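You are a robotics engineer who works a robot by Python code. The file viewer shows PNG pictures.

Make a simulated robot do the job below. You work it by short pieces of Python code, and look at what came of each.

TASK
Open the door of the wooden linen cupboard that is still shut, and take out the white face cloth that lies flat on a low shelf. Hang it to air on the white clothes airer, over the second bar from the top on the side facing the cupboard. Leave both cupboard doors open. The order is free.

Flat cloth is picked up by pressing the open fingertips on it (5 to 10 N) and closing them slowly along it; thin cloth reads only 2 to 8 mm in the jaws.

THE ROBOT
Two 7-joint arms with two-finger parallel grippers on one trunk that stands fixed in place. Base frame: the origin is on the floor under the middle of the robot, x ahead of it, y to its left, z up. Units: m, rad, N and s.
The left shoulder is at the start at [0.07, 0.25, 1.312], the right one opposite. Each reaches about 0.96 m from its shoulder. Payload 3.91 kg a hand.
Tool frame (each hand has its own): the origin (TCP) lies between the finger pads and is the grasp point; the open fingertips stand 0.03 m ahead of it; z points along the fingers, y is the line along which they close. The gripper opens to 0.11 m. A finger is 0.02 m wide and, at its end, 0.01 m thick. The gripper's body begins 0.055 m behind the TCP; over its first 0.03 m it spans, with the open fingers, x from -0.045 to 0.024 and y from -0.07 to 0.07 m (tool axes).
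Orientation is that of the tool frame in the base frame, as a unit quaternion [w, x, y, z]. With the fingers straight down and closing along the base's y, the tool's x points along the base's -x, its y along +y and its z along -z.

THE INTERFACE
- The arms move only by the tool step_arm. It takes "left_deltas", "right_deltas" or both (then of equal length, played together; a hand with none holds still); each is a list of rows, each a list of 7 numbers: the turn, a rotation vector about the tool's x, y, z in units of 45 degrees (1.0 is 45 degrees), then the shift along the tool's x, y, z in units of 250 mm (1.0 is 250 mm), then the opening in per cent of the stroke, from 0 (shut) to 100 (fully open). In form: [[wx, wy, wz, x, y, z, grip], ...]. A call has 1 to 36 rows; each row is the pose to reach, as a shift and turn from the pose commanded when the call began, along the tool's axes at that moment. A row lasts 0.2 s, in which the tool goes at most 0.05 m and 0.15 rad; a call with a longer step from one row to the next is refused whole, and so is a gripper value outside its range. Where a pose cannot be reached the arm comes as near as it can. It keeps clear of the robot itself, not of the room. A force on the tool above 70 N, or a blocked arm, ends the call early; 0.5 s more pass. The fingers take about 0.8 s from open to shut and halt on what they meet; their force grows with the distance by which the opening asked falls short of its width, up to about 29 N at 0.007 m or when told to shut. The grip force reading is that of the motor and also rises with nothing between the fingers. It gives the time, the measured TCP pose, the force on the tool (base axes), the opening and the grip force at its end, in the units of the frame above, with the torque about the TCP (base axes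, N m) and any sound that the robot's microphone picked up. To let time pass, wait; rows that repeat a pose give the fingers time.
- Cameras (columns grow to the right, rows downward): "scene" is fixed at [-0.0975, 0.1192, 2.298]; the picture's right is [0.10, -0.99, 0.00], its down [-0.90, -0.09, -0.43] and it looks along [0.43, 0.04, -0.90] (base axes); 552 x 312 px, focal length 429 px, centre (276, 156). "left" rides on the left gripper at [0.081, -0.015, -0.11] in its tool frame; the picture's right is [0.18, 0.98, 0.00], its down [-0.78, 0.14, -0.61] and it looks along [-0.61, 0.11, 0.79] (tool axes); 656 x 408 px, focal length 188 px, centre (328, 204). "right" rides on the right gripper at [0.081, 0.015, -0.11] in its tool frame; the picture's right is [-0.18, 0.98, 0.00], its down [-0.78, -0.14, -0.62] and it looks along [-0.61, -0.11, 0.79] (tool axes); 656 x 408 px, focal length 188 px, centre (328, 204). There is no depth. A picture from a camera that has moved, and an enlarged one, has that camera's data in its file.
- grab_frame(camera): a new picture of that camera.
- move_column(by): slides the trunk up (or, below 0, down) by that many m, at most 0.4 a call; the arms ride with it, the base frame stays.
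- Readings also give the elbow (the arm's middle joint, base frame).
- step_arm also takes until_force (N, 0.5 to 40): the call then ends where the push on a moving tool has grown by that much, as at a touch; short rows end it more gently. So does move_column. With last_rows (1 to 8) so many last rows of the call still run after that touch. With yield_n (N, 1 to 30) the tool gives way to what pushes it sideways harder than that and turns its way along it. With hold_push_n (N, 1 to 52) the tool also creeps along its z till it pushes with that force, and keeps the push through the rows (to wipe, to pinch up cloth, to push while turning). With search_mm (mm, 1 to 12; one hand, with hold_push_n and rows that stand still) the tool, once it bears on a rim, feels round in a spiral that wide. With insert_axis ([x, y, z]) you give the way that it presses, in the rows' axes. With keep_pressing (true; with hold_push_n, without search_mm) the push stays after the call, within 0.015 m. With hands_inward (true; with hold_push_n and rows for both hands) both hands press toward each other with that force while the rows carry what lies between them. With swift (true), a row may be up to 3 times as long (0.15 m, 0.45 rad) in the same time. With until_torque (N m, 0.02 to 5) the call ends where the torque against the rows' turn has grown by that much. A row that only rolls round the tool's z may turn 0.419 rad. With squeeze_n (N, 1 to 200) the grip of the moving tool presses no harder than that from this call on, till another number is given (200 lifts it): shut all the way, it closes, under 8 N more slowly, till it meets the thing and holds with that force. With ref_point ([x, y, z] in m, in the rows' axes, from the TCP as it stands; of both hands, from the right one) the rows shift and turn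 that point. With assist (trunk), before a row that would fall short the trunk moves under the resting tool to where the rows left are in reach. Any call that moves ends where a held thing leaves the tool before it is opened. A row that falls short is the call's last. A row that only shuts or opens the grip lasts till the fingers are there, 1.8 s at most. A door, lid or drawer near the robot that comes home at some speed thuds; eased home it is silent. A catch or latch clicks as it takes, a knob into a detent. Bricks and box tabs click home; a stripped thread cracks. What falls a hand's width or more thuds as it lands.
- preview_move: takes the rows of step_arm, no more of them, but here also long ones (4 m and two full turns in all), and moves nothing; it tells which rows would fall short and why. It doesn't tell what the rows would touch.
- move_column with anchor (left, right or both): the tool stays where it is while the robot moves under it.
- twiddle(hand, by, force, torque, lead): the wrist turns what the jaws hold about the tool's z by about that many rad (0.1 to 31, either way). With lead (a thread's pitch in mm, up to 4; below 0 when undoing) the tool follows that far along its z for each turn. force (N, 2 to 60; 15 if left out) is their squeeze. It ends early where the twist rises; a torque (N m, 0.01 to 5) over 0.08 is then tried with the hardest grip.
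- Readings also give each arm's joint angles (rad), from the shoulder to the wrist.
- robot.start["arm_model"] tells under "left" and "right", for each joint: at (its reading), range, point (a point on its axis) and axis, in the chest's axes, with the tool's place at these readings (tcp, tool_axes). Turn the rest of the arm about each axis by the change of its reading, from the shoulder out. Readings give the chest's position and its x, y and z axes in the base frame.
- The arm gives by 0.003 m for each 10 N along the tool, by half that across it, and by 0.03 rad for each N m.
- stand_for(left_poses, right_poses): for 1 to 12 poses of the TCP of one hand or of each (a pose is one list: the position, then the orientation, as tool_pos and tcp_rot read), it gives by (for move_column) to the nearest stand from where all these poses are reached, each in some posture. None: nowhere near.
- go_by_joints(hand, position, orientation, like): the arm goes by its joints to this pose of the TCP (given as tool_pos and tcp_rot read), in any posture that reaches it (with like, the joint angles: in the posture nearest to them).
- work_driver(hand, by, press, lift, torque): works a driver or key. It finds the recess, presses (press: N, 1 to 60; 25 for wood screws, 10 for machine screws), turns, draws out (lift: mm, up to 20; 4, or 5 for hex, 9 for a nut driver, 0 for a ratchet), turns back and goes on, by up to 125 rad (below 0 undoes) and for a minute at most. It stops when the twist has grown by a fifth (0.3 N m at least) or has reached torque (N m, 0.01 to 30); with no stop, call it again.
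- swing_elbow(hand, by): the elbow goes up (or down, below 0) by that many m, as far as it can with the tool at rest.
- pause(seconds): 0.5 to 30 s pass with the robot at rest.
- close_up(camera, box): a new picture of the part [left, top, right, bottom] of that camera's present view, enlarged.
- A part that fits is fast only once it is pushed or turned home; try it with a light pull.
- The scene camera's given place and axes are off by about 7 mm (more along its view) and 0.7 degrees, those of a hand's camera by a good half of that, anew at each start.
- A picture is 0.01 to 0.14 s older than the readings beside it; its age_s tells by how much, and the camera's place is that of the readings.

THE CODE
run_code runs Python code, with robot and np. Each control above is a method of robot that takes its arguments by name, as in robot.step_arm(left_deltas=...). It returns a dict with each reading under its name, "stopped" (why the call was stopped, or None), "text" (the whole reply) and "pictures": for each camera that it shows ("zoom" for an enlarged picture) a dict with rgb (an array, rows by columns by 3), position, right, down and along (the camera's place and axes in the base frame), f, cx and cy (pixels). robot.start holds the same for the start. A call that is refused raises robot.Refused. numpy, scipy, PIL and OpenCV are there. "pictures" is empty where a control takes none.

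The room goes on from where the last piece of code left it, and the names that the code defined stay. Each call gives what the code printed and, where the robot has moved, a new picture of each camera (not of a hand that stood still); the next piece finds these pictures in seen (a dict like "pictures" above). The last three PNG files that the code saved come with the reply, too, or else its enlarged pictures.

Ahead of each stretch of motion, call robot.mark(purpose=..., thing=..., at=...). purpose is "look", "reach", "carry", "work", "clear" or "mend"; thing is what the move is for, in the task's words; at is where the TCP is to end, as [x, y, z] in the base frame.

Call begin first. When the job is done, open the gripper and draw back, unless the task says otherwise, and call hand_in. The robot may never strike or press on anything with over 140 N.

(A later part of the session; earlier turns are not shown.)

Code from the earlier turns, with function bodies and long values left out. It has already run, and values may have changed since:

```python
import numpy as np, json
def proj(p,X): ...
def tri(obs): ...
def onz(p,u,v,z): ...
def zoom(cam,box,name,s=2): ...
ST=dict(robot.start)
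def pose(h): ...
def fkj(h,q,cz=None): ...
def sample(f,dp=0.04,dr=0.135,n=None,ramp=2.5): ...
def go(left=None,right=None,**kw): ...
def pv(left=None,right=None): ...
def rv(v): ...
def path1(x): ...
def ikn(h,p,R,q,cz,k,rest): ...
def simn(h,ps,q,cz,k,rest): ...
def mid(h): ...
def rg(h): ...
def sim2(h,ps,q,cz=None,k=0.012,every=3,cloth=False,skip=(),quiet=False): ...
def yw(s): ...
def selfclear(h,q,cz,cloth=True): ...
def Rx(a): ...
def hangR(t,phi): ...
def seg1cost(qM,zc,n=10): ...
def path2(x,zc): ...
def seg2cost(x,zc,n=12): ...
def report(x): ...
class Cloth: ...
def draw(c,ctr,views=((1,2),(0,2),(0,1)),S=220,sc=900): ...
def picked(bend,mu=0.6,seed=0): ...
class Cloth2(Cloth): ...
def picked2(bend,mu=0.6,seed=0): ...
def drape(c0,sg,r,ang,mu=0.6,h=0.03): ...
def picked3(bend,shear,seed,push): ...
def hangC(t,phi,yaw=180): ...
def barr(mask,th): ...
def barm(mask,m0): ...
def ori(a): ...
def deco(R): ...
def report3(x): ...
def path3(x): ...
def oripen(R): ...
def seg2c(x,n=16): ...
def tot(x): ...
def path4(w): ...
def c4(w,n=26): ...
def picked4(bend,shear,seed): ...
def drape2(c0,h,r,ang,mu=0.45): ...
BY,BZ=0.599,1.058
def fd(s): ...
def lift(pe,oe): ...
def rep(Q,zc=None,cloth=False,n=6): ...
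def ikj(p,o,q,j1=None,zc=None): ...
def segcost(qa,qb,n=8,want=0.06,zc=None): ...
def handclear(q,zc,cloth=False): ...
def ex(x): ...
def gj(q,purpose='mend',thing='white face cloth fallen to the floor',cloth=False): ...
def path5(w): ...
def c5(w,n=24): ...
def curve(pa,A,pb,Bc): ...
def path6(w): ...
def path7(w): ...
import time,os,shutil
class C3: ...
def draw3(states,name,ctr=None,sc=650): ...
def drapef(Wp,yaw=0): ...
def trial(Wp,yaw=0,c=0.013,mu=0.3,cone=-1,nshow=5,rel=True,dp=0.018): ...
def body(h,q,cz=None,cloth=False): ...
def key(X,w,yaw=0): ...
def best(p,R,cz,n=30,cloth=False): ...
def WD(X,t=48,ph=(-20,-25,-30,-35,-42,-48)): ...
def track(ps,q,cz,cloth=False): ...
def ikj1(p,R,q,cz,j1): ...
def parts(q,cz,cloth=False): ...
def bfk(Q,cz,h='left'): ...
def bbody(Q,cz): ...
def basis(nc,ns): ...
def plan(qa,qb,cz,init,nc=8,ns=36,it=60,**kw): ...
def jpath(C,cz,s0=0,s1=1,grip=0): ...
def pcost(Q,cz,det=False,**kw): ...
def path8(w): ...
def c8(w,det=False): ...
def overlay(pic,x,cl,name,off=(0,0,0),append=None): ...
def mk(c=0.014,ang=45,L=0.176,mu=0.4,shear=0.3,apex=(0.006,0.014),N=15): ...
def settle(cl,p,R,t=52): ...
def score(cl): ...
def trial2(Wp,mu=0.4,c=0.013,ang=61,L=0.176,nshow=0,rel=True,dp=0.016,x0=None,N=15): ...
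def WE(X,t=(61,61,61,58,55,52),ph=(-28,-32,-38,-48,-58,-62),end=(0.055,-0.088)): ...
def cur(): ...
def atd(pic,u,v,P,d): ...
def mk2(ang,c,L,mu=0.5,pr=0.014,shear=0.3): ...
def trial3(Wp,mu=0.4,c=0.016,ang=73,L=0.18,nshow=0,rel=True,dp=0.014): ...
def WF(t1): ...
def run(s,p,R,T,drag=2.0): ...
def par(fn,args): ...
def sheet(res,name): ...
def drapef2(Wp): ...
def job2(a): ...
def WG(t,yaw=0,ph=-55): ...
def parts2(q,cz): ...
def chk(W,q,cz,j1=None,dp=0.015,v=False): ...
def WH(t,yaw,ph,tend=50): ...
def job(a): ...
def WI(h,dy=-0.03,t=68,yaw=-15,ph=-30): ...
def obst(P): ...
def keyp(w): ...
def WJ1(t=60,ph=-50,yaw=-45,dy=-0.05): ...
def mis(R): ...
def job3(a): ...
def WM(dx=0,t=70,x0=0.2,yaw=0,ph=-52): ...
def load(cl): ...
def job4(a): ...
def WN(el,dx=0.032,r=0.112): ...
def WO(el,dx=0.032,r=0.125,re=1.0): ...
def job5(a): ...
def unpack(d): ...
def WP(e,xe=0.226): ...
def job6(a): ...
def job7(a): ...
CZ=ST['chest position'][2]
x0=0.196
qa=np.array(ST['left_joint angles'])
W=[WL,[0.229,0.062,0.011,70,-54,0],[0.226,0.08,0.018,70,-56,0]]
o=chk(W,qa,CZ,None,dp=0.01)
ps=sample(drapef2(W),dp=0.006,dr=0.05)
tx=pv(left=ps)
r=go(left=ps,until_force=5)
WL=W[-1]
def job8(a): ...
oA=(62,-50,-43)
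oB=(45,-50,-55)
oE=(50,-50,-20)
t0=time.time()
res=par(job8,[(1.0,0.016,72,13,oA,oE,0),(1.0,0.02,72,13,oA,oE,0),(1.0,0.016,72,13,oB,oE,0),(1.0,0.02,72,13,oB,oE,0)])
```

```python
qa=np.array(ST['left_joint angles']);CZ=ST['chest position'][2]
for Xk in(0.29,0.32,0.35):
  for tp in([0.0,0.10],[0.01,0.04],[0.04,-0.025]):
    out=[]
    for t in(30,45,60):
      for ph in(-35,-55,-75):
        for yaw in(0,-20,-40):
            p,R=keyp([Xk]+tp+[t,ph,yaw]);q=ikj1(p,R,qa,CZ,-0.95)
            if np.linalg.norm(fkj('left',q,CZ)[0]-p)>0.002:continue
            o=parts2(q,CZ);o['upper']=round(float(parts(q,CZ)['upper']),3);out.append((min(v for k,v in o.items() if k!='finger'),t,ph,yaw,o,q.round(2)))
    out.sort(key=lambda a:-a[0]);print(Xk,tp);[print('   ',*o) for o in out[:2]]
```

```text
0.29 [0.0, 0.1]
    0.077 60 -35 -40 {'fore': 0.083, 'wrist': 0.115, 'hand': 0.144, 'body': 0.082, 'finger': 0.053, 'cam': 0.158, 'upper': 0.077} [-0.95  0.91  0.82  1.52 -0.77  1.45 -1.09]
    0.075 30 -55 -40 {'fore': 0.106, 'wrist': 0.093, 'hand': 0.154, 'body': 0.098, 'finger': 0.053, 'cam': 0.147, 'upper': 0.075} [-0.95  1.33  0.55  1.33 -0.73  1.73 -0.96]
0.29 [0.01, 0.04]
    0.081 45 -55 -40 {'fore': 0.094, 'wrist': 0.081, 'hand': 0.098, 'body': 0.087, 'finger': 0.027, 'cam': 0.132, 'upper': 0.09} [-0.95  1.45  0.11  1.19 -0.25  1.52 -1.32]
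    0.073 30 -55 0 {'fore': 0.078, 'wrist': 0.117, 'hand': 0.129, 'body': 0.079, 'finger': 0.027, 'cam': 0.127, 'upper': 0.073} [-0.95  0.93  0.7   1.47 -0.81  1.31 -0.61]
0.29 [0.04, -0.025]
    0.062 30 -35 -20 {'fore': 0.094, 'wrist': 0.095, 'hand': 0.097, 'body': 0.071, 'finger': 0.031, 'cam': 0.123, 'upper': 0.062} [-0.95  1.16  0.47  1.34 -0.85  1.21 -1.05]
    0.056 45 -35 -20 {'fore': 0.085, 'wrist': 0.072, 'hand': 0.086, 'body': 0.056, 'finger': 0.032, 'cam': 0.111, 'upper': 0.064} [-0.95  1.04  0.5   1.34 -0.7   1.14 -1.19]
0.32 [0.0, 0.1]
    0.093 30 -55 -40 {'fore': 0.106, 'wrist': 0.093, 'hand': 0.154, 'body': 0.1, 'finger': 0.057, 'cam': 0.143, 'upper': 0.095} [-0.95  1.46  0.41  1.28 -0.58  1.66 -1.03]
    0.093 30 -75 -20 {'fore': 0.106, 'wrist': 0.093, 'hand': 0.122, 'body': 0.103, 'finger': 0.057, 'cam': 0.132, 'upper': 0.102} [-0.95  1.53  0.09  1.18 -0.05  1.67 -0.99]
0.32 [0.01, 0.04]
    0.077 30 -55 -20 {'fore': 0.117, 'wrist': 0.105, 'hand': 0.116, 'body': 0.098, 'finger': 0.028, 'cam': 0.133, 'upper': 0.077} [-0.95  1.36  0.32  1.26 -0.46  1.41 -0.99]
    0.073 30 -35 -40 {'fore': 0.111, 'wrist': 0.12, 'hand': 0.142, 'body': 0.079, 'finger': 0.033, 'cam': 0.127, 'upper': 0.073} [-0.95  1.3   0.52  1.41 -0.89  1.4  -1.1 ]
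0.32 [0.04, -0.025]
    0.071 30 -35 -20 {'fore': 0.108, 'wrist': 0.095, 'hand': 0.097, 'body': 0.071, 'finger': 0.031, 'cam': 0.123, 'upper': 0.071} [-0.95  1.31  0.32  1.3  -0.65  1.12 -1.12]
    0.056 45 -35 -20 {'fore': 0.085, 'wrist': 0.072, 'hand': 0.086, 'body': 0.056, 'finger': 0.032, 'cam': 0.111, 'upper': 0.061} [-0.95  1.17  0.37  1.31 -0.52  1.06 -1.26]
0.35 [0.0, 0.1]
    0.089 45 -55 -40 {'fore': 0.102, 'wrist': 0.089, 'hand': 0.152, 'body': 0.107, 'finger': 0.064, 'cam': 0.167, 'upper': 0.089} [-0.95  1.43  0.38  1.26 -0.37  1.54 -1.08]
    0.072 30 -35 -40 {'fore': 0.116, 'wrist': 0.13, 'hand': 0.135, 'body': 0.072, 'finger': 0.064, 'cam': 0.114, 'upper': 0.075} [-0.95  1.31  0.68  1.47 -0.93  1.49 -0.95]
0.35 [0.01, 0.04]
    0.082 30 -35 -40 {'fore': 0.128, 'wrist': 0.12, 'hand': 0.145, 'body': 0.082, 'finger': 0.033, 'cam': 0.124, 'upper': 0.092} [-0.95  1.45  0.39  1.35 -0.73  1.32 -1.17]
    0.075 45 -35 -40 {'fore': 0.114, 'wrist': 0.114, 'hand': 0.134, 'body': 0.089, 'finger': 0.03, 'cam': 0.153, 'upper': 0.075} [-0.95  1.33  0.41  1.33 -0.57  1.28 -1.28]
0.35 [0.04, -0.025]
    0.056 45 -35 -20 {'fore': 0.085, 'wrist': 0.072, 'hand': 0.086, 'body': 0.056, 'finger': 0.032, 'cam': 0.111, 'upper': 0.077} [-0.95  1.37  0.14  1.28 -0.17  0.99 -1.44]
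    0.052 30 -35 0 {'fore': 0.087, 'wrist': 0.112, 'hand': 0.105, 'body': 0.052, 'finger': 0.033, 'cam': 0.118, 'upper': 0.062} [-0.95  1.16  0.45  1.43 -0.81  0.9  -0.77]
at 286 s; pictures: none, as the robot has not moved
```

```python
for oT in((45,-50,-40),(42,-50,-48),(38,-45,-45)):
    W=[WL,[0.22,0.07,0.08,64,-52,-8],[0.2,0.05,0.18,52,-50,-28],[0.18,0.03,0.245]+list(oT)]
    o=chk(W,qa,CZ,None,dp=0.02);print(oT,o)
    q=o[3]
    arc=[W[-1]]+[[0.10+0.235*np.cos(np.radians(a)),dy,0.235*np.sin(np.radians(a))]+list(oo) for a,dy,oo in((62,0.015,(40,-52,-42)),(48,0.003,(35,-55,-35)),(28,0.005,(30,-55,-25)),(10,0.012,(28,-52,-18)))]+[[0.325,0.04,-0.015,28,-45,-15]]
    print('   arc',chk(arc,q,CZ,None,dp=0.02));ps=sample(drapef2(arc),dp=0.02,dr=0.1);Q=track(ps,q,CZ)[0];print('   upper',min(parts(q,CZ)['upper'] for q in Q).round(3),Q[:,0].round(2)[::2],Q[:,5].max().round(2))
    print('   ',pv(left=sample(drapef2(W),dp=0.016,dr=0.07)))
```

```text
(45, -50, -40) ({'fore': (0.049, 0), 'wrist': (0.057, 7), 'hand': (0.086, 0), 'body': (0.064, 0), 'finger': (0.068, 0), 'cam': (0.07, 0)}, 15, np.float64(0.0002), array([-1.13,  0.91,  1.29,  1.54, -0.76,  2.  , -0.69]))
   arc ({'fore': (0.083, 18), 'wrist': (0.078, 18), 'hand': (0.084, 18), 'body': (0.065, 18), 'finger': (0.02, 16), 'cam': (0.1, 18)}, 19, np.float64(0.0), array([-0.69,  1.21,  0.24,  1.2 , -0.75,  1.34, -0.94]))
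   upper 0.039 [-1.13 -1.12 -1.09 -1.06 -1.02 -0.96 -0.88 -0.79 -0.71 -0.69] 2.0
every row is in reach
    every row is in reach
(42, -50, -48) ({'fore': (0.049, 0), 'wrist': (0.059, 6), 'hand': (0.086, 0), 'body': (0.064, 0), 'finger': (0.068, 0), 'cam': (0.07, 0)}, 17, np.float64(0.0286), array([-1.14,  0.97,  1.24,  1.56, -0.8 ,  2.  , -0.77]))
   arc ({'fore': (0.089, 17), 'wrist': (0.078, 18), 'hand': (0.084, 18), 'body': (0.065, 18), 'finger': (0.021, 16), 'cam': (0.1, 18)}, 19, np.float64(0.0251), array([-0.71,  1.24,  0.22,  1.2 , -0.7 ,  1.31, -0.97]))
   upper 0.044 [-1.14 -1.14 -1.12 -1.09 -1.05 -0.99 -0.91 -0.82 -0.73 -0.71] 2.0
left hand would fall short: row 20, 21, 22 (row 20: joint 1, 6 at its end (1 is at the shoulder); short by 0.007 m and 0.07 rad; another posture of the arm reaches the last pose; with assist the robot looks for a place from which the rows are in reach)
    left hand would fall short: row 20, 21, 22 (row 20: joint 1, 6 at its end (1 is at the shoulder); short by 0.007 m and 0.07 rad; another posture of the arm reaches the last pose; with assist the robot looks for a place from which the rows are in reach)
(38, -45, -45) ({'fore': (0.049, 0), 'wrist': (0.058, 7), 'hand': (0.086, 0), 'body': (0.064, 0), 'finger': (0.068, 0), 'cam': (0.07, 0)}, 17, np.float64(0.0209), array([-1.14,  0.95,  1.29,  1.6 , -0.87,  2.  , -0.79]))
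   arc ({'fore': (0.087, 18), 'wrist': (0.078, 18), 'hand': (0.084, 18), 'body': (0.065, 18), 'finger': (0.02, 16), 'cam': (0.1, 18)}, 19, np.float64(0.0184), array([-0.71,  1.23,  0.23,  1.2 , -0.72,  1.32, -0.96]))
   upper 0.043 [-1.14 -1.14 -1.11 -1.08 -1.04 -0.98 -0.9  -0.81 -0.73 -0.71] 2.0
left hand would fall short: row 20, 21, 22 (row 20: joint 1, 6 at its end (1 is at the shoulder); short by 0.004 m and 0.035 rad; another posture of the arm reaches the last pose; with assist the robot looks for a place from which the rows are in reach)
    left hand would fall short: row 20, 21, 22 (row 20: joint 1, 6 at its end (1 is at the shoulder); short by 0.004 m and 0.035 rad; another posture of the arm reaches the last pose; with assist the robot looks for a place from which the rows are in reach)
at 286 s; pictures: scene
```

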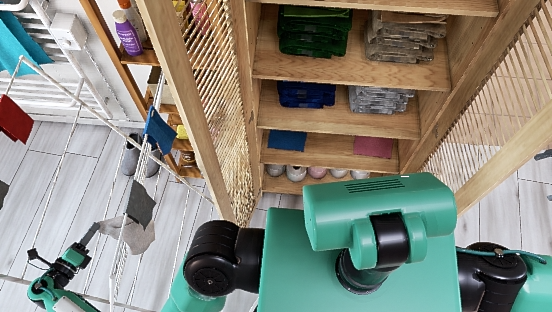

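```python
W=[WL,[0.22,0.068,0.08,64,-52,-8],[0.203,0.05,0.18,54,-50,-26],[0.188,0.03,0.25,47,-50,-38]]
o=chk(W,qa,CZ,None,dp=0.02);print(o)
ps=sample(drapef2(W),dp=0.012,dr=0.06);tx=pv(left=ps);print(len(ps))
assert 'short' not in tx and min(v[0] for v in o[0].values())>0.03
robot.mark(purpose='mend',thing='white face cloth',at=[float(v) for v in ps[-1][0]])
r=go(left=ps);WL=W[-1];print(parts(ST['left_joint angles'],None))
time.sleep(2.5)
za=zoom('left',[150,110,370,250],'a.png',1.7)
zb=zoom('scene',[60,195,160,285],'b.png',2.2)
```

```text
({'fore': (0.049, 0), 'wrist': (0.061, 7), 'hand': (0.086, 0), 'body': (0.064, 0), 'finger': (0.068, 0), 'cam': (0.07, 0)}, 15, np.float64(0.0002), array([-1.03,  0.87,  1.29,  1.55, -0.78,  2.  , -0.6 ]))
every row is in reach
23
t 291.2 stopped None
left tool_pos=[0.1824, 0.6552, 1.3182] tcp_rot=[0.488, 0.839, -0.108, 0.217] force=[0.3, -0.7, 0.0] wrist_torque=[0.01, 0.06, 0.03] grip_width=0.0029 finger_force=29.2 joint angles=[-1.009, 0.866, 1.29, 1.543, -0.787, 2.011, -0.593] elbow=[-0.1314, 0.5665, 1.3564]
chest [0.0032, -0.0003, 1.49] [-0.924, 0.016]
["left joints allow a turn about the tool's z of: [2.269, -3.665]"]
{np.str_('upper'): np.float64(0.09469899504210452), np.str_('elbow'): np.float64(0.12247865459529092), np.str_('fore'): np.float64(0.1214568872129274), np.str_('wrist'): np.float64(0.1084568872129274), np.str_('hand'): np.float64(0.14261182546134143), np.str_('body'): np.float64(0.1655847826546398), np.str_('cam'): np.float64(0.17414734206082724), np.str_('finger'): np.float64(0.09261430460560768)}
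at 294 s; pictures: scene, left, a.png, b.png
```

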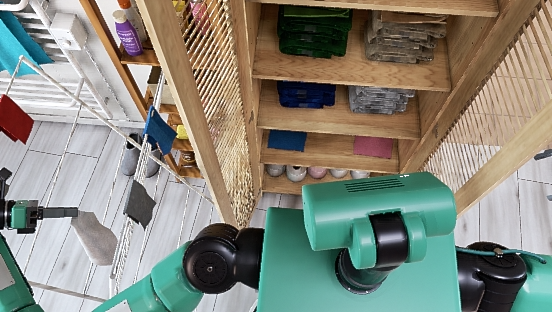

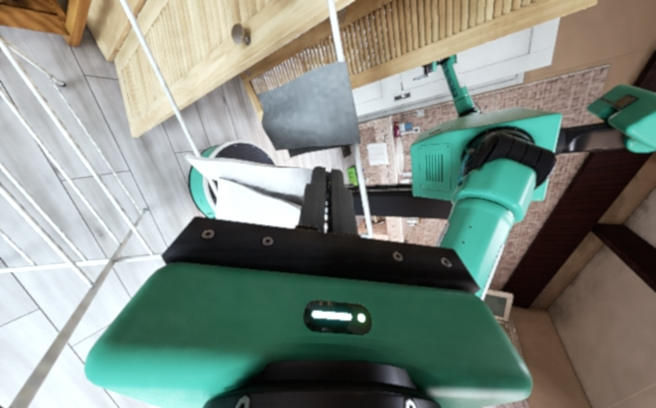

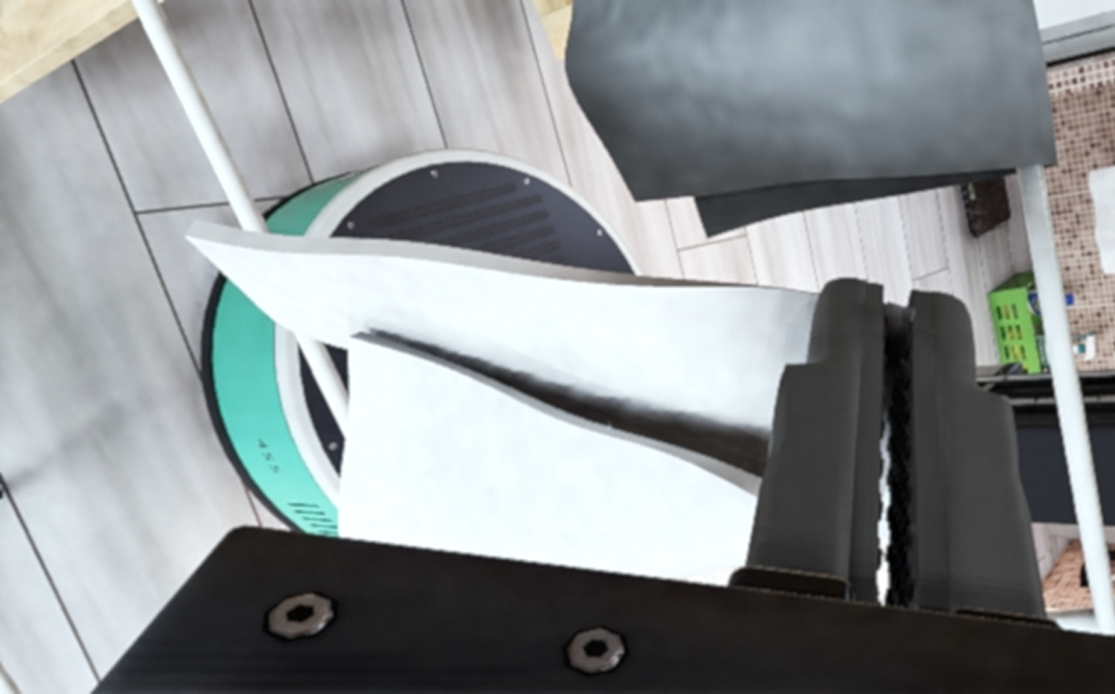

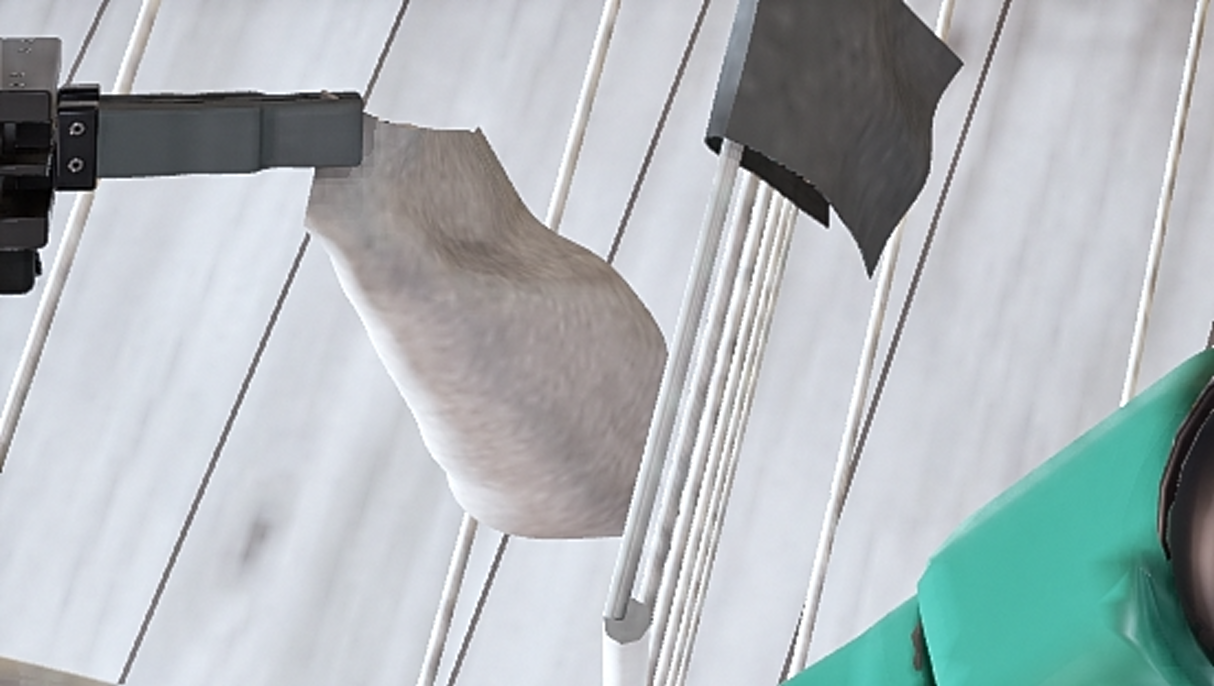

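```python
zq=dict(zb);k=zb['f']/3570;zq['cx']=zb['cx']-15*k;zq['cy']=zb['cy']+49*k
p,R=pose('left');ap=p+R@[0.008,0,0.021];print('apex',ap,proj(zq,ap))
O,res=tri([(zq,479,128),(za,190,232)]);print('outer',O,res,np.linalg.norm(O-ap))
print('inner',[atd(za,350,335,ap,d).round(3) for d in(0.165,0.175)])
print('tail',[atd(zq,u,535,ap,d).round(3) for u in(625,645) for d in(0.24,0.25)])
print('widest inner',onz(zq,455,495,1.11),'outer',onz(zq,665,350,1.10))
zb2=zoom('scene',[100,245,130,275],'b.png',2)
```

```text
apex [0.195 0.637 1.313] [327.568 105.962]
outer [0.237 0.661 1.158] [0.0008353395111551484, 0.0008353395111552252] 0.16244325329718443
inner [array([0.205, 0.634, 1.148]), array([0.204, 0.629, 1.138])]
tail [array([0.11 , 0.595, 1.092]), array([0.112, 0.6  , 1.08 ]), array([0.111, 0.587, 1.094]), array([0.113, 0.592, 1.081])]
widest inner [0.115 0.653 1.11 ] outer [0.177 0.595 1.1  ]
at 294 s; pictures: b.png
```

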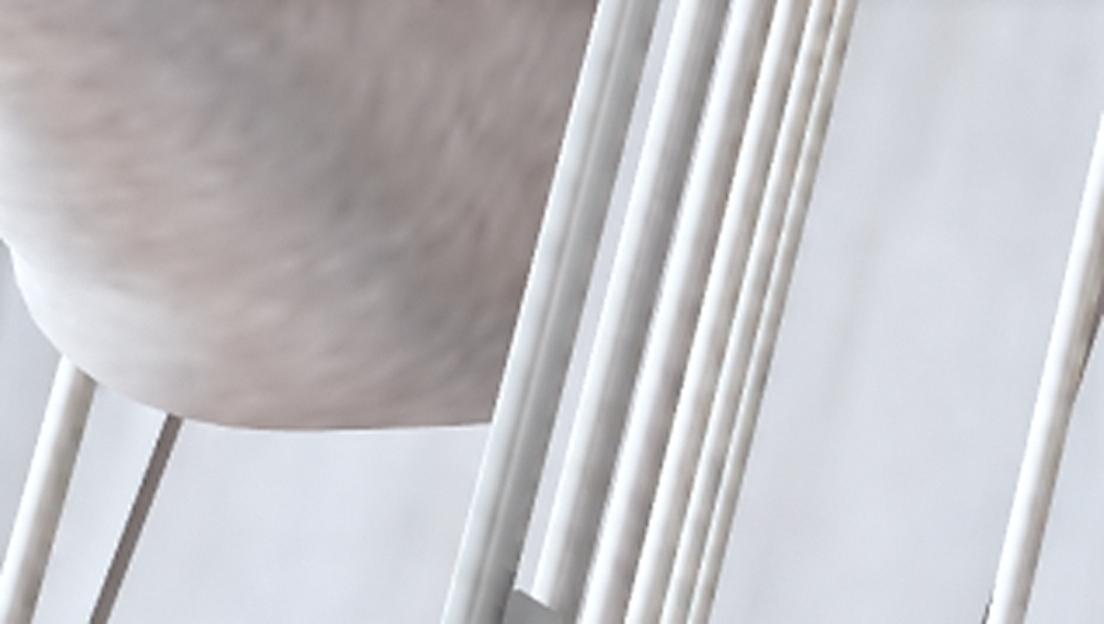

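```python
qa=np.array(ST['left_joint angles'])
W=[WL,[0.192,0.014,0.218,47,-50,-38],[0.215,0.006,0.2,45,-51,-39],[0.248,-0.002,0.18,41,-53,-39]]
o=chk(W,qa,CZ,None,dp=0.01);print(o)
ps=sample(drapef2(W),dp=0.007,dr=0.05);tx=pv(left=ps);print(len(ps))
assert 'short' not in tx and min(v[0] for v in o[0].values())>0.03
robot.mark(purpose='carry',thing='white face cloth',at=[float(v) for v in ps[-1][0]])
r=go(left=ps);WL=W[-1];print({str(k):round(float(v),3) for k,v in parts(ST['left_joint angles'],None).items()})
time.sleep(1)
za=zoom('left',[170,120,370,250],'a.png',1.7)
zb=zoom('scene',[75,185,165,275],'b.png',2.2)
```

```text
({'fore': (0.095, 12), 'wrist': (0.099, 11), 'hand': (0.145, 0), 'body': (0.106, 13), 'finger': (0.053, 12), 'cam': (0.159, 13)}, 14, np.float64(0.0002), array([-0.94,  0.98,  1.  ,  1.54, -0.84,  1.88, -0.66]))
every row is in reach
19
t 297.6 stopped None
left tool_pos=[0.2454, 0.6227, 1.2519] tcp_rot=[0.5, 0.842, -0.13, 0.156] force=[0.0, -0.3, -0.1] wrist_torque=[0.06, 0.03, 0.09] grip_width=0.0029 finger_force=29.3 joint angles=[-0.922, 0.97, 1.002, 1.541, -0.852, 1.892, -0.651] elbow=[-0.0927, 0.591, 1.3529]
chest [0.0019, 0.0002, 1.4881] [-0.924, 0.016]
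["left joints allow a turn about the tool's z of: [2.443, -3.665]"]
{'upper': 0.067, 'elbow': 0.094, 'fore': 0.094, 'wrist': 0.098, 'hand': 0.15, 'body': 0.111, 'cam': 0.16, 'finger': 0.058}
at 298 s; pictures: scene, left, a.png, b.png
```

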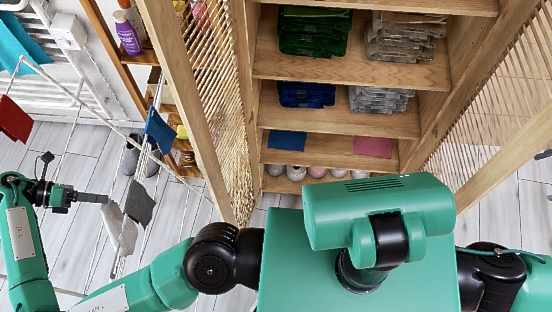

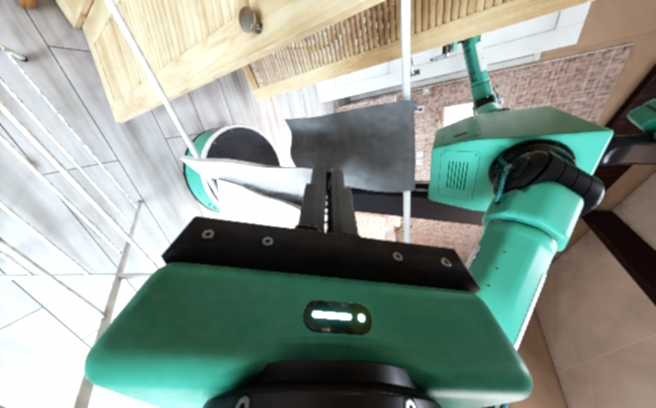

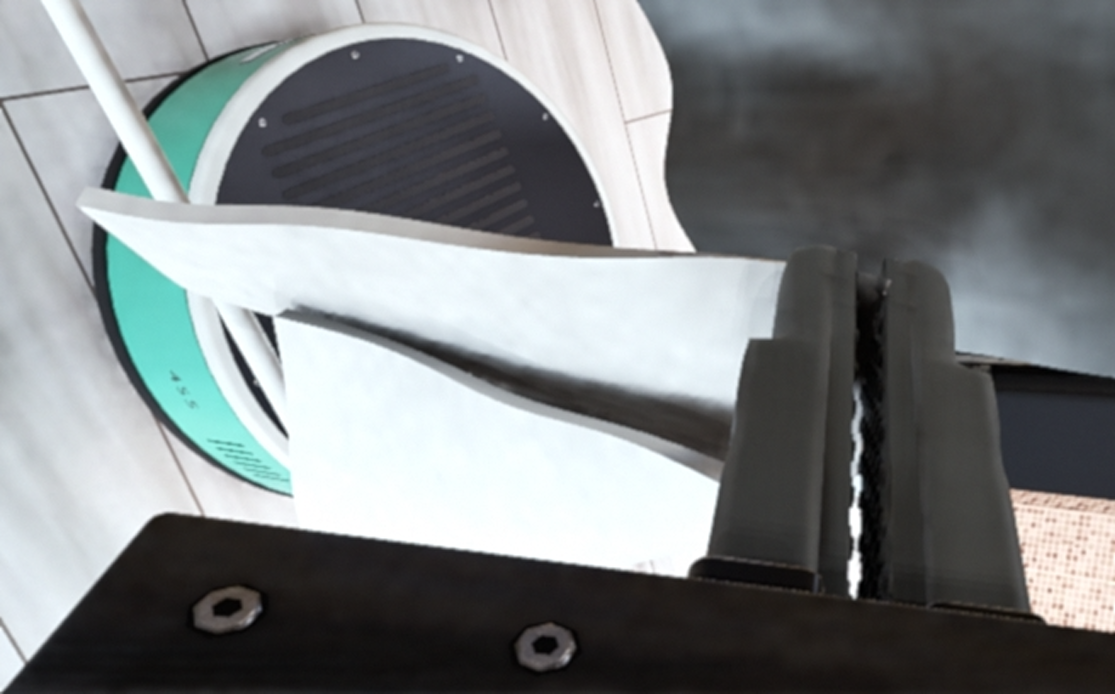

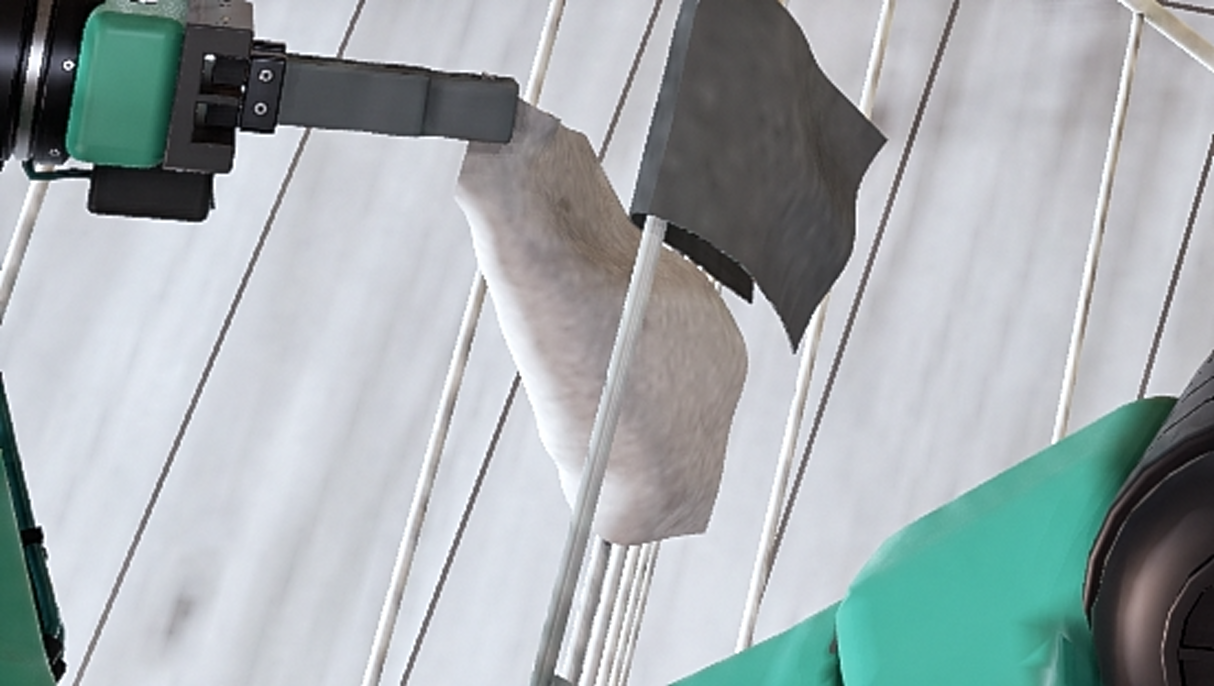

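```python
zq=dict(zb);k=zb['f']/3570;zq['cx']=zb['cx']-15*k;zq['cy']=zb['cy']+49*k
p,R=pose('left');ap=p+R@[0.008,0,0.021];print('apex',ap,proj(zq,ap))
for d in(0.16,0.17):
    O=atd(za,80,205,ap,d);print('outer',O,proj(zq,O))
print('inner',[atd(za,274,316,ap,d).round(3) for d in(0.165,0.175)])
print('tail',[atd(zq,706,533,ap,d).round(3) for d in(0.24,0.25)],'contact',onz(zq,612,543,1.06))
print('outer bulge',[onz(zq,747,355,z).round(3) for z in(1.05,1.07)])
zb2=zoom('scene',[95,195,145,262],'b.png',2.2)
```

```text
apex [0.256 0.604 1.246] [482.869  89.641]
outer [0.287 0.633 1.091] [572.805 149.275]
outer [0.285 0.629 1.08 ] [592.563 162.794]
inner [array([0.25 , 0.605, 1.081]), array([0.247, 0.6  , 1.071])]
tail [array([0.157, 0.567, 1.03 ]), array([0.159, 0.571, 1.017])] contact [0.143 0.591 1.06 ]
outer bulge [array([0.223, 0.56 , 1.05 ]), array([0.218, 0.553, 1.07 ])]
at 298 s; pictures: b.png
```

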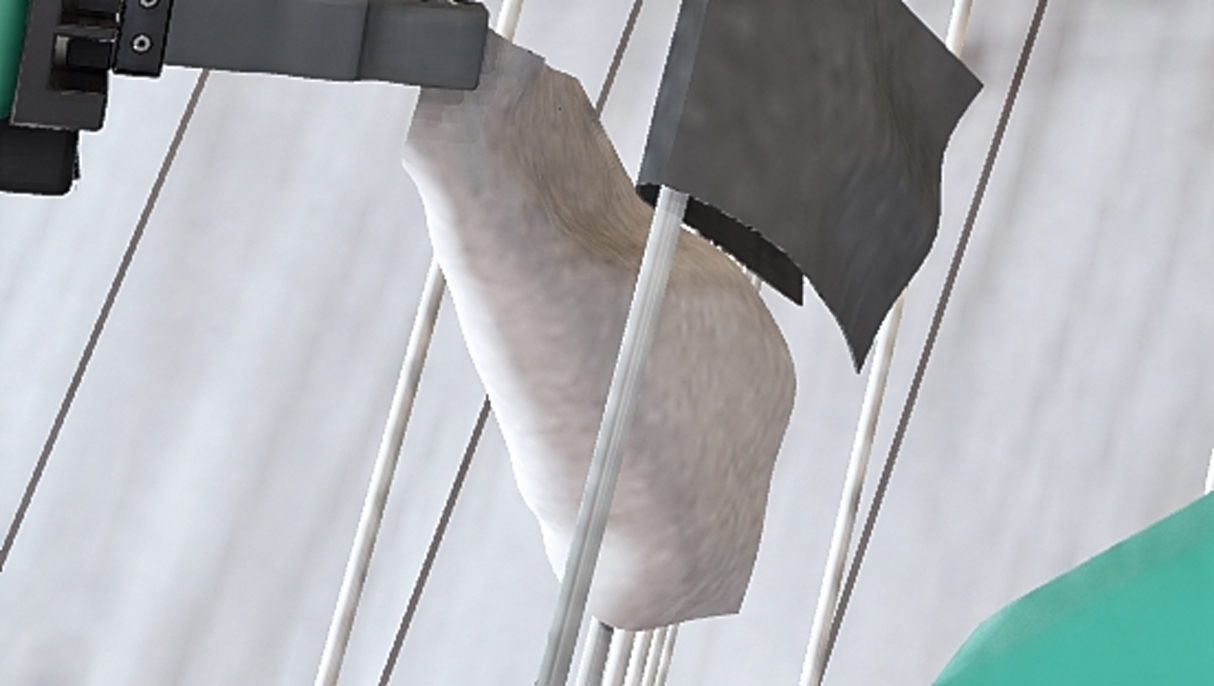

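```python
tipn=p+0.03*R[:,2];W9=list(WL)
TGT=np.array([[0.112,0.595,1.085],[0.237,0.661,1.158],[0.205,0.632,1.143]]);wfree=[0.188,0.03,0.25,47,-50,-38]
def job9(a):
    N,c,ang,dyaw,shear=a;cl=mk(ang=ang,L=0.176,c=c,mu=0.5,apex=(0.007,0.022),N=N,shear=shear);cl.pin=np.where(cl.uv.sum(1)<1.1*cl.h)[0];cl.dyaw=dyaw
    p,R=keyp(wfree[:5]+[wfree[5]+dyaw]);p=p+[0,0,0.02];loc=cl.loc
    cl.loc=np.c_[0.004-cl.uv[:,0],0*cl.uv[:,0],0.012+cl.uv[:,1]];cl.init(p,hangC(45,0,0),-1);cl.loc=loc;cl.run(p,hangC(ang-10,0,0),0.4,drag=8);cl.run(p,R,0.6,drag=8);cl.run(p-[0,0,0.02],R,0.9,drag=8)
    return cl.__dict__
A9=[(N,c,ang,dy,0.3) for N,c in((11,0.012),(11,0.016),(13,0.013)) for ang,dy in((72,20),(80,35),(62,5),(72,35))]
t0=time.time();C9=[unpack(d) for d in par(job9,A9)];print(time.time()-t0)
for a,c in zip(A9,C9):
    N=c.N;K=c.x[[-1,N-1,N*(N-1)]];print(a,(K-TGT).round(3).tolist(),round(np.linalg.norm(K-TGT),3))
draw3([(c.x,c.T) for c in C9[:8]],'a.png',ctr=[0.19,0.62,1.19],sc=700)
```

```text
12.885878801345825
(11, 0.012, 72, 20, 0.3) [[0.024, 0.035, -0.011], [-0.006, -0.004, -0.003], [0.031, 0.024, 0.03]] 0.066
(11, 0.012, 80, 35, 0.3) [[0.021, 0.035, -0.009], [-0.011, -0.005, -0.005], [0.027, 0.022, 0.032]] 0.065
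(11, 0.012, 62, 5, 0.3) [[0.031, 0.028, -0.013], [0.006, -0.004, 0.002], [0.03, 0.024, 0.026]] 0.064
(11, 0.012, 72, 35, 0.3) [[0.026, 0.021, -0.011], [-0.015, 0.007, -0.003], [0.022, 0.035, 0.03]] 0.064
(11, 0.016, 72, 20, 0.3) [[0.019, 0.033, -0.01], [0.009, -0.016, -0.001], [0.028, 0.036, 0.032]] 0.07
(11, 0.016, 80, 35, 0.3) [[0.015, 0.032, -0.008], [-0.003, -0.012, -0.005], [0.025, 0.031, 0.034]] 0.065
(11, 0.016, 62, 5, 0.3) [[0.027, 0.025, -0.012], [0.018, -0.016, 0.004], [0.028, 0.046, 0.029]] 0.077
(11, 0.016, 72, 35, 0.3) [[0.021, 0.018, -0.01], [0.002, -0.002, -0.001], [0.016, 0.046, 0.032]] 0.065
(13, 0.013, 72, 20, 0.3) [[0.025, 0.032, -0.012], [-0.001, -0.003, -0.003], [0.034, 0.027, 0.027]] 0.067
(13, 0.013, 80, 35, 0.3) [[0.021, 0.032, -0.011], [-0.006, -0.004, -0.005], [0.031, 0.026, 0.029]] 0.064
(13, 0.013, 62, 5, 0.3) [[0.031, 0.026, -0.013], [0.009, -0.003, 0.001], [0.034, 0.027, 0.023]] 0.066
(13, 0.013, 72, 35, 0.3) [[0.027, 0.019, -0.012], [-0.007, 0.008, -0.003], [0.024, 0.04, 0.027]] 0.065
at 298 s; pictures: a.png
```

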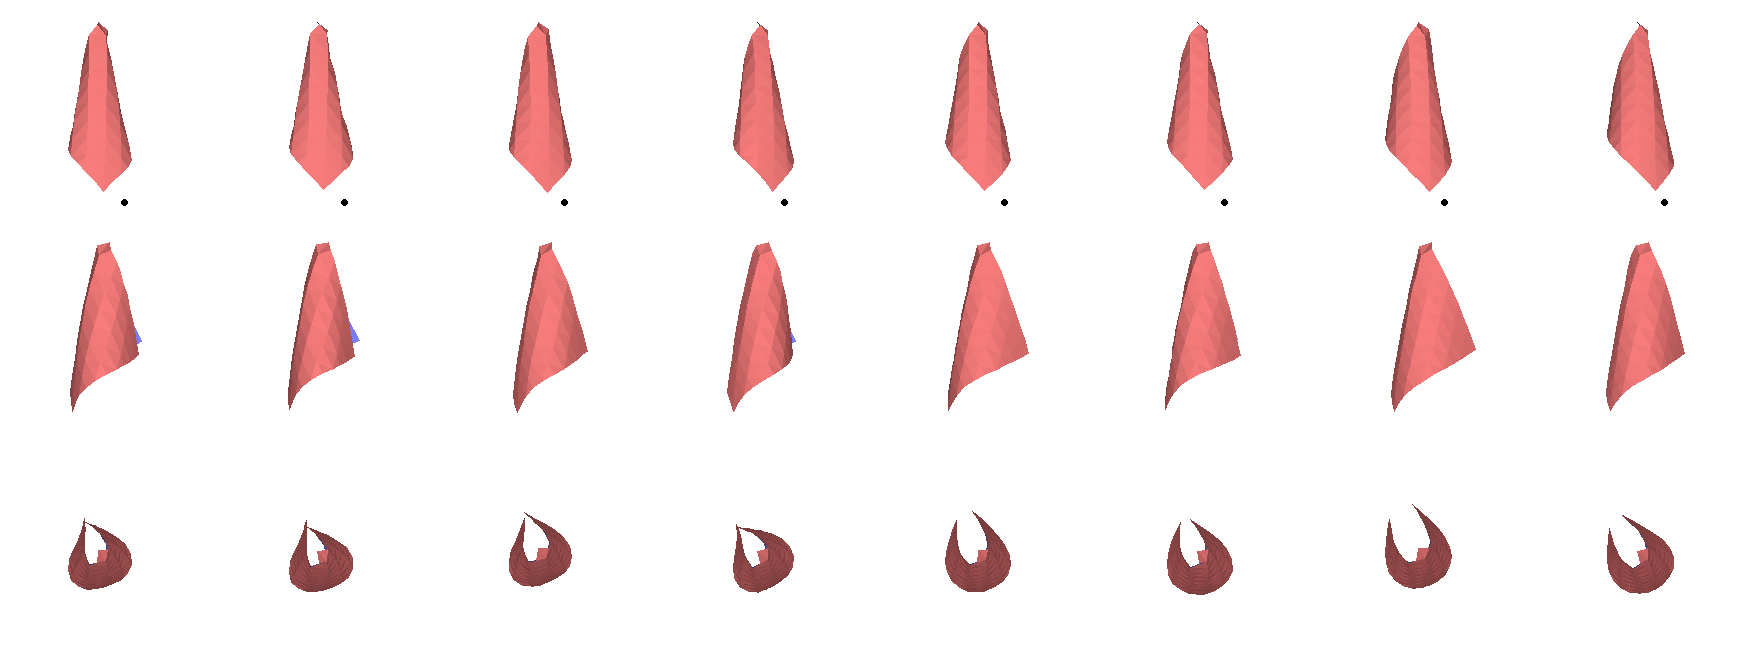

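```python
import inspect
r=robot.grab_frame(camera='left'); 
from PIL import Image
Image.fromarray(r['pictures']['left']['rgb']).resize((1312,816),Image.LANCZOS).save('l_full.png')
z1=zoom('left',[170,120,370,250],'zl.png',1)
z2=zoom('scene',[75,185,165,275],'zs.png',1)
print(WL)
```

```text
[0.248, -0.002, 0.18, 41, -53, -39]
at 298 s; pictures: l_full.png, zl.png, zs.png
```

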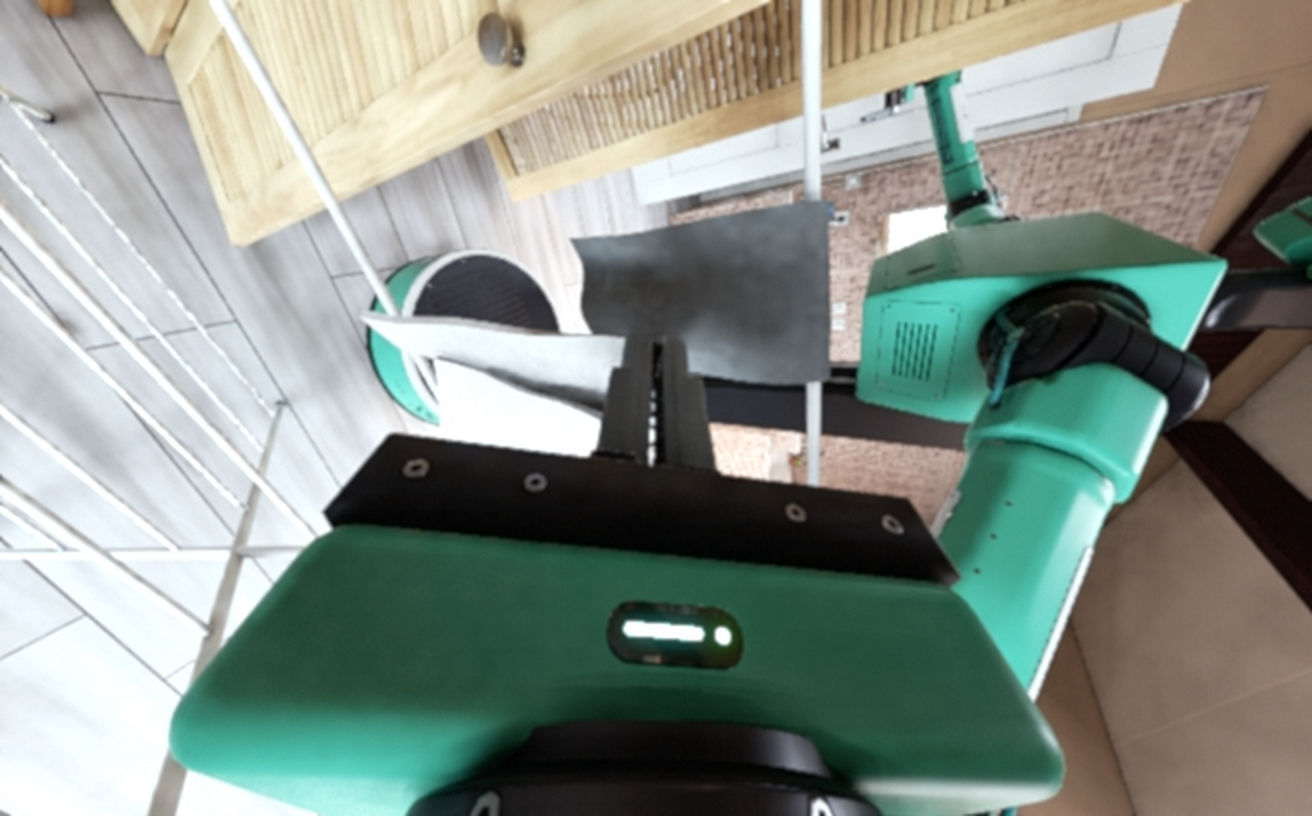

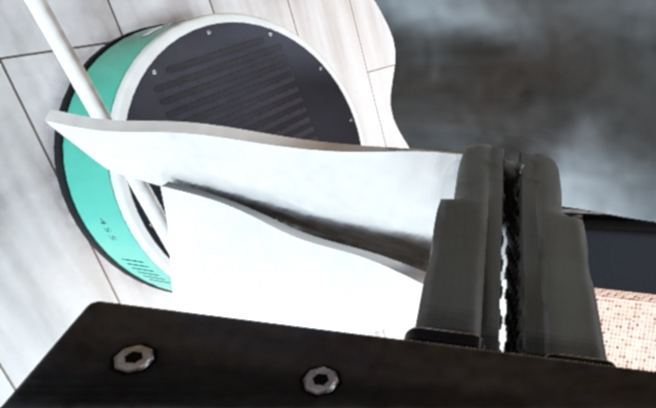

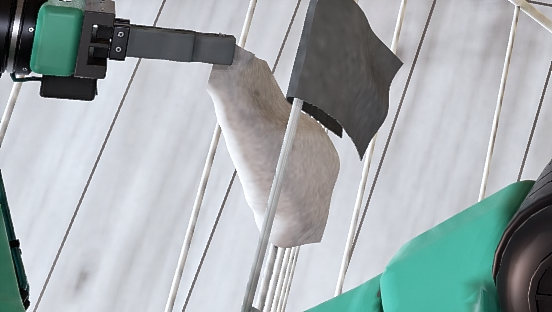

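```python
def info(w):
    p,R=keyp(w);d=R@np.array([-np.sin(np.radians(71)),0,np.cos(np.radians(71))])
    print(w,'x',R[:,0].round(2),'y',R[:,1].round(2),'z',R[:,2].round(2),'diag',d.round(2))
for w in [WL,[0.29,0.006,0.148,38,-53,-38],[0.30,-0.025,0.135,36,-53,-36],[0.34,0.01,0.04,28,-52,-18]]:info(w)
qa=np.array(ST['left_joint angles']);CZ=ST['chest position'][2]
for W in ([WL,[0.29,0.006,0.148,38,-53,-38]],[WL,[0.29,0.006,0.148,38,-53,-38],[0.305,-0.025,0.132,36,-53,-36]],[WL,[0.29,0.006,0.148,34,-53,-42],[0.305,-0.025,0.132,32,-53,-40]]):
    print(chk(W,qa,CZ,None,0.01))
```

```text
[0.248, -0.002, 0.18, 41, -53, -39] x [ 0.92 -0.07  0.39] y [-0.38 -0.47  0.8 ] z [ 0.13 -0.88 -0.45] diag [-0.82 -0.22 -0.52]
[0.29, 0.006, 0.148, 38, -53, -38] x [ 0.92 -0.1   0.37] y [-0.37 -0.47  0.8 ] z [ 0.1  -0.87 -0.47] diag [-0.84 -0.19 -0.5 ]
[0.3, -0.025, 0.135, 36, -53, -36] x [ 0.93 -0.1   0.35] y [-0.35 -0.49  0.8 ] z [ 0.1  -0.87 -0.49] diag [-0.85 -0.19 -0.49]
[0.34, 0.01, 0.04, 28, -52, -18] x [0.95 0.08 0.29] y [-0.19 -0.59  0.79] z [ 0.23 -0.81 -0.54] diag [-0.83 -0.34 -0.45]
({'fore': (0.087, 6), 'wrist': (0.086, 6), 'hand': (0.142, 6), 'body': (0.105, 2), 'finger': (0.053, 0), 'cam': (0.159, 0)}, 8, np.float64(0.0001), array([-0.83,  1.09,  0.8 ,  1.42, -0.86,  1.83, -0.72]))
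({'fore': (0.08, 11), 'wrist': (0.086, 5), 'hand': (0.134, 11), 'body': (0.073, 11), 'finger': (0.03, 11), 'cam': (0.138, 11)}, 12, np.float64(0.0002), array([-0.81,  1.09,  0.73,  1.5 , -0.87,  1.73, -0.68]))
({'fore': (0.089, 12), 'wrist': (0.089, 5), 'hand': (0.133, 12), 'body': (0.071, 12), 'finger': (0.029, 12), 'cam': (0.122, 12)}, 13, np.float64(0.0001), array([-0.8 ,  1.18,  0.67,  1.47, -0.87,  1.78, -0.74]))
at 298 s; pictures: none, as the robot has not moved
```

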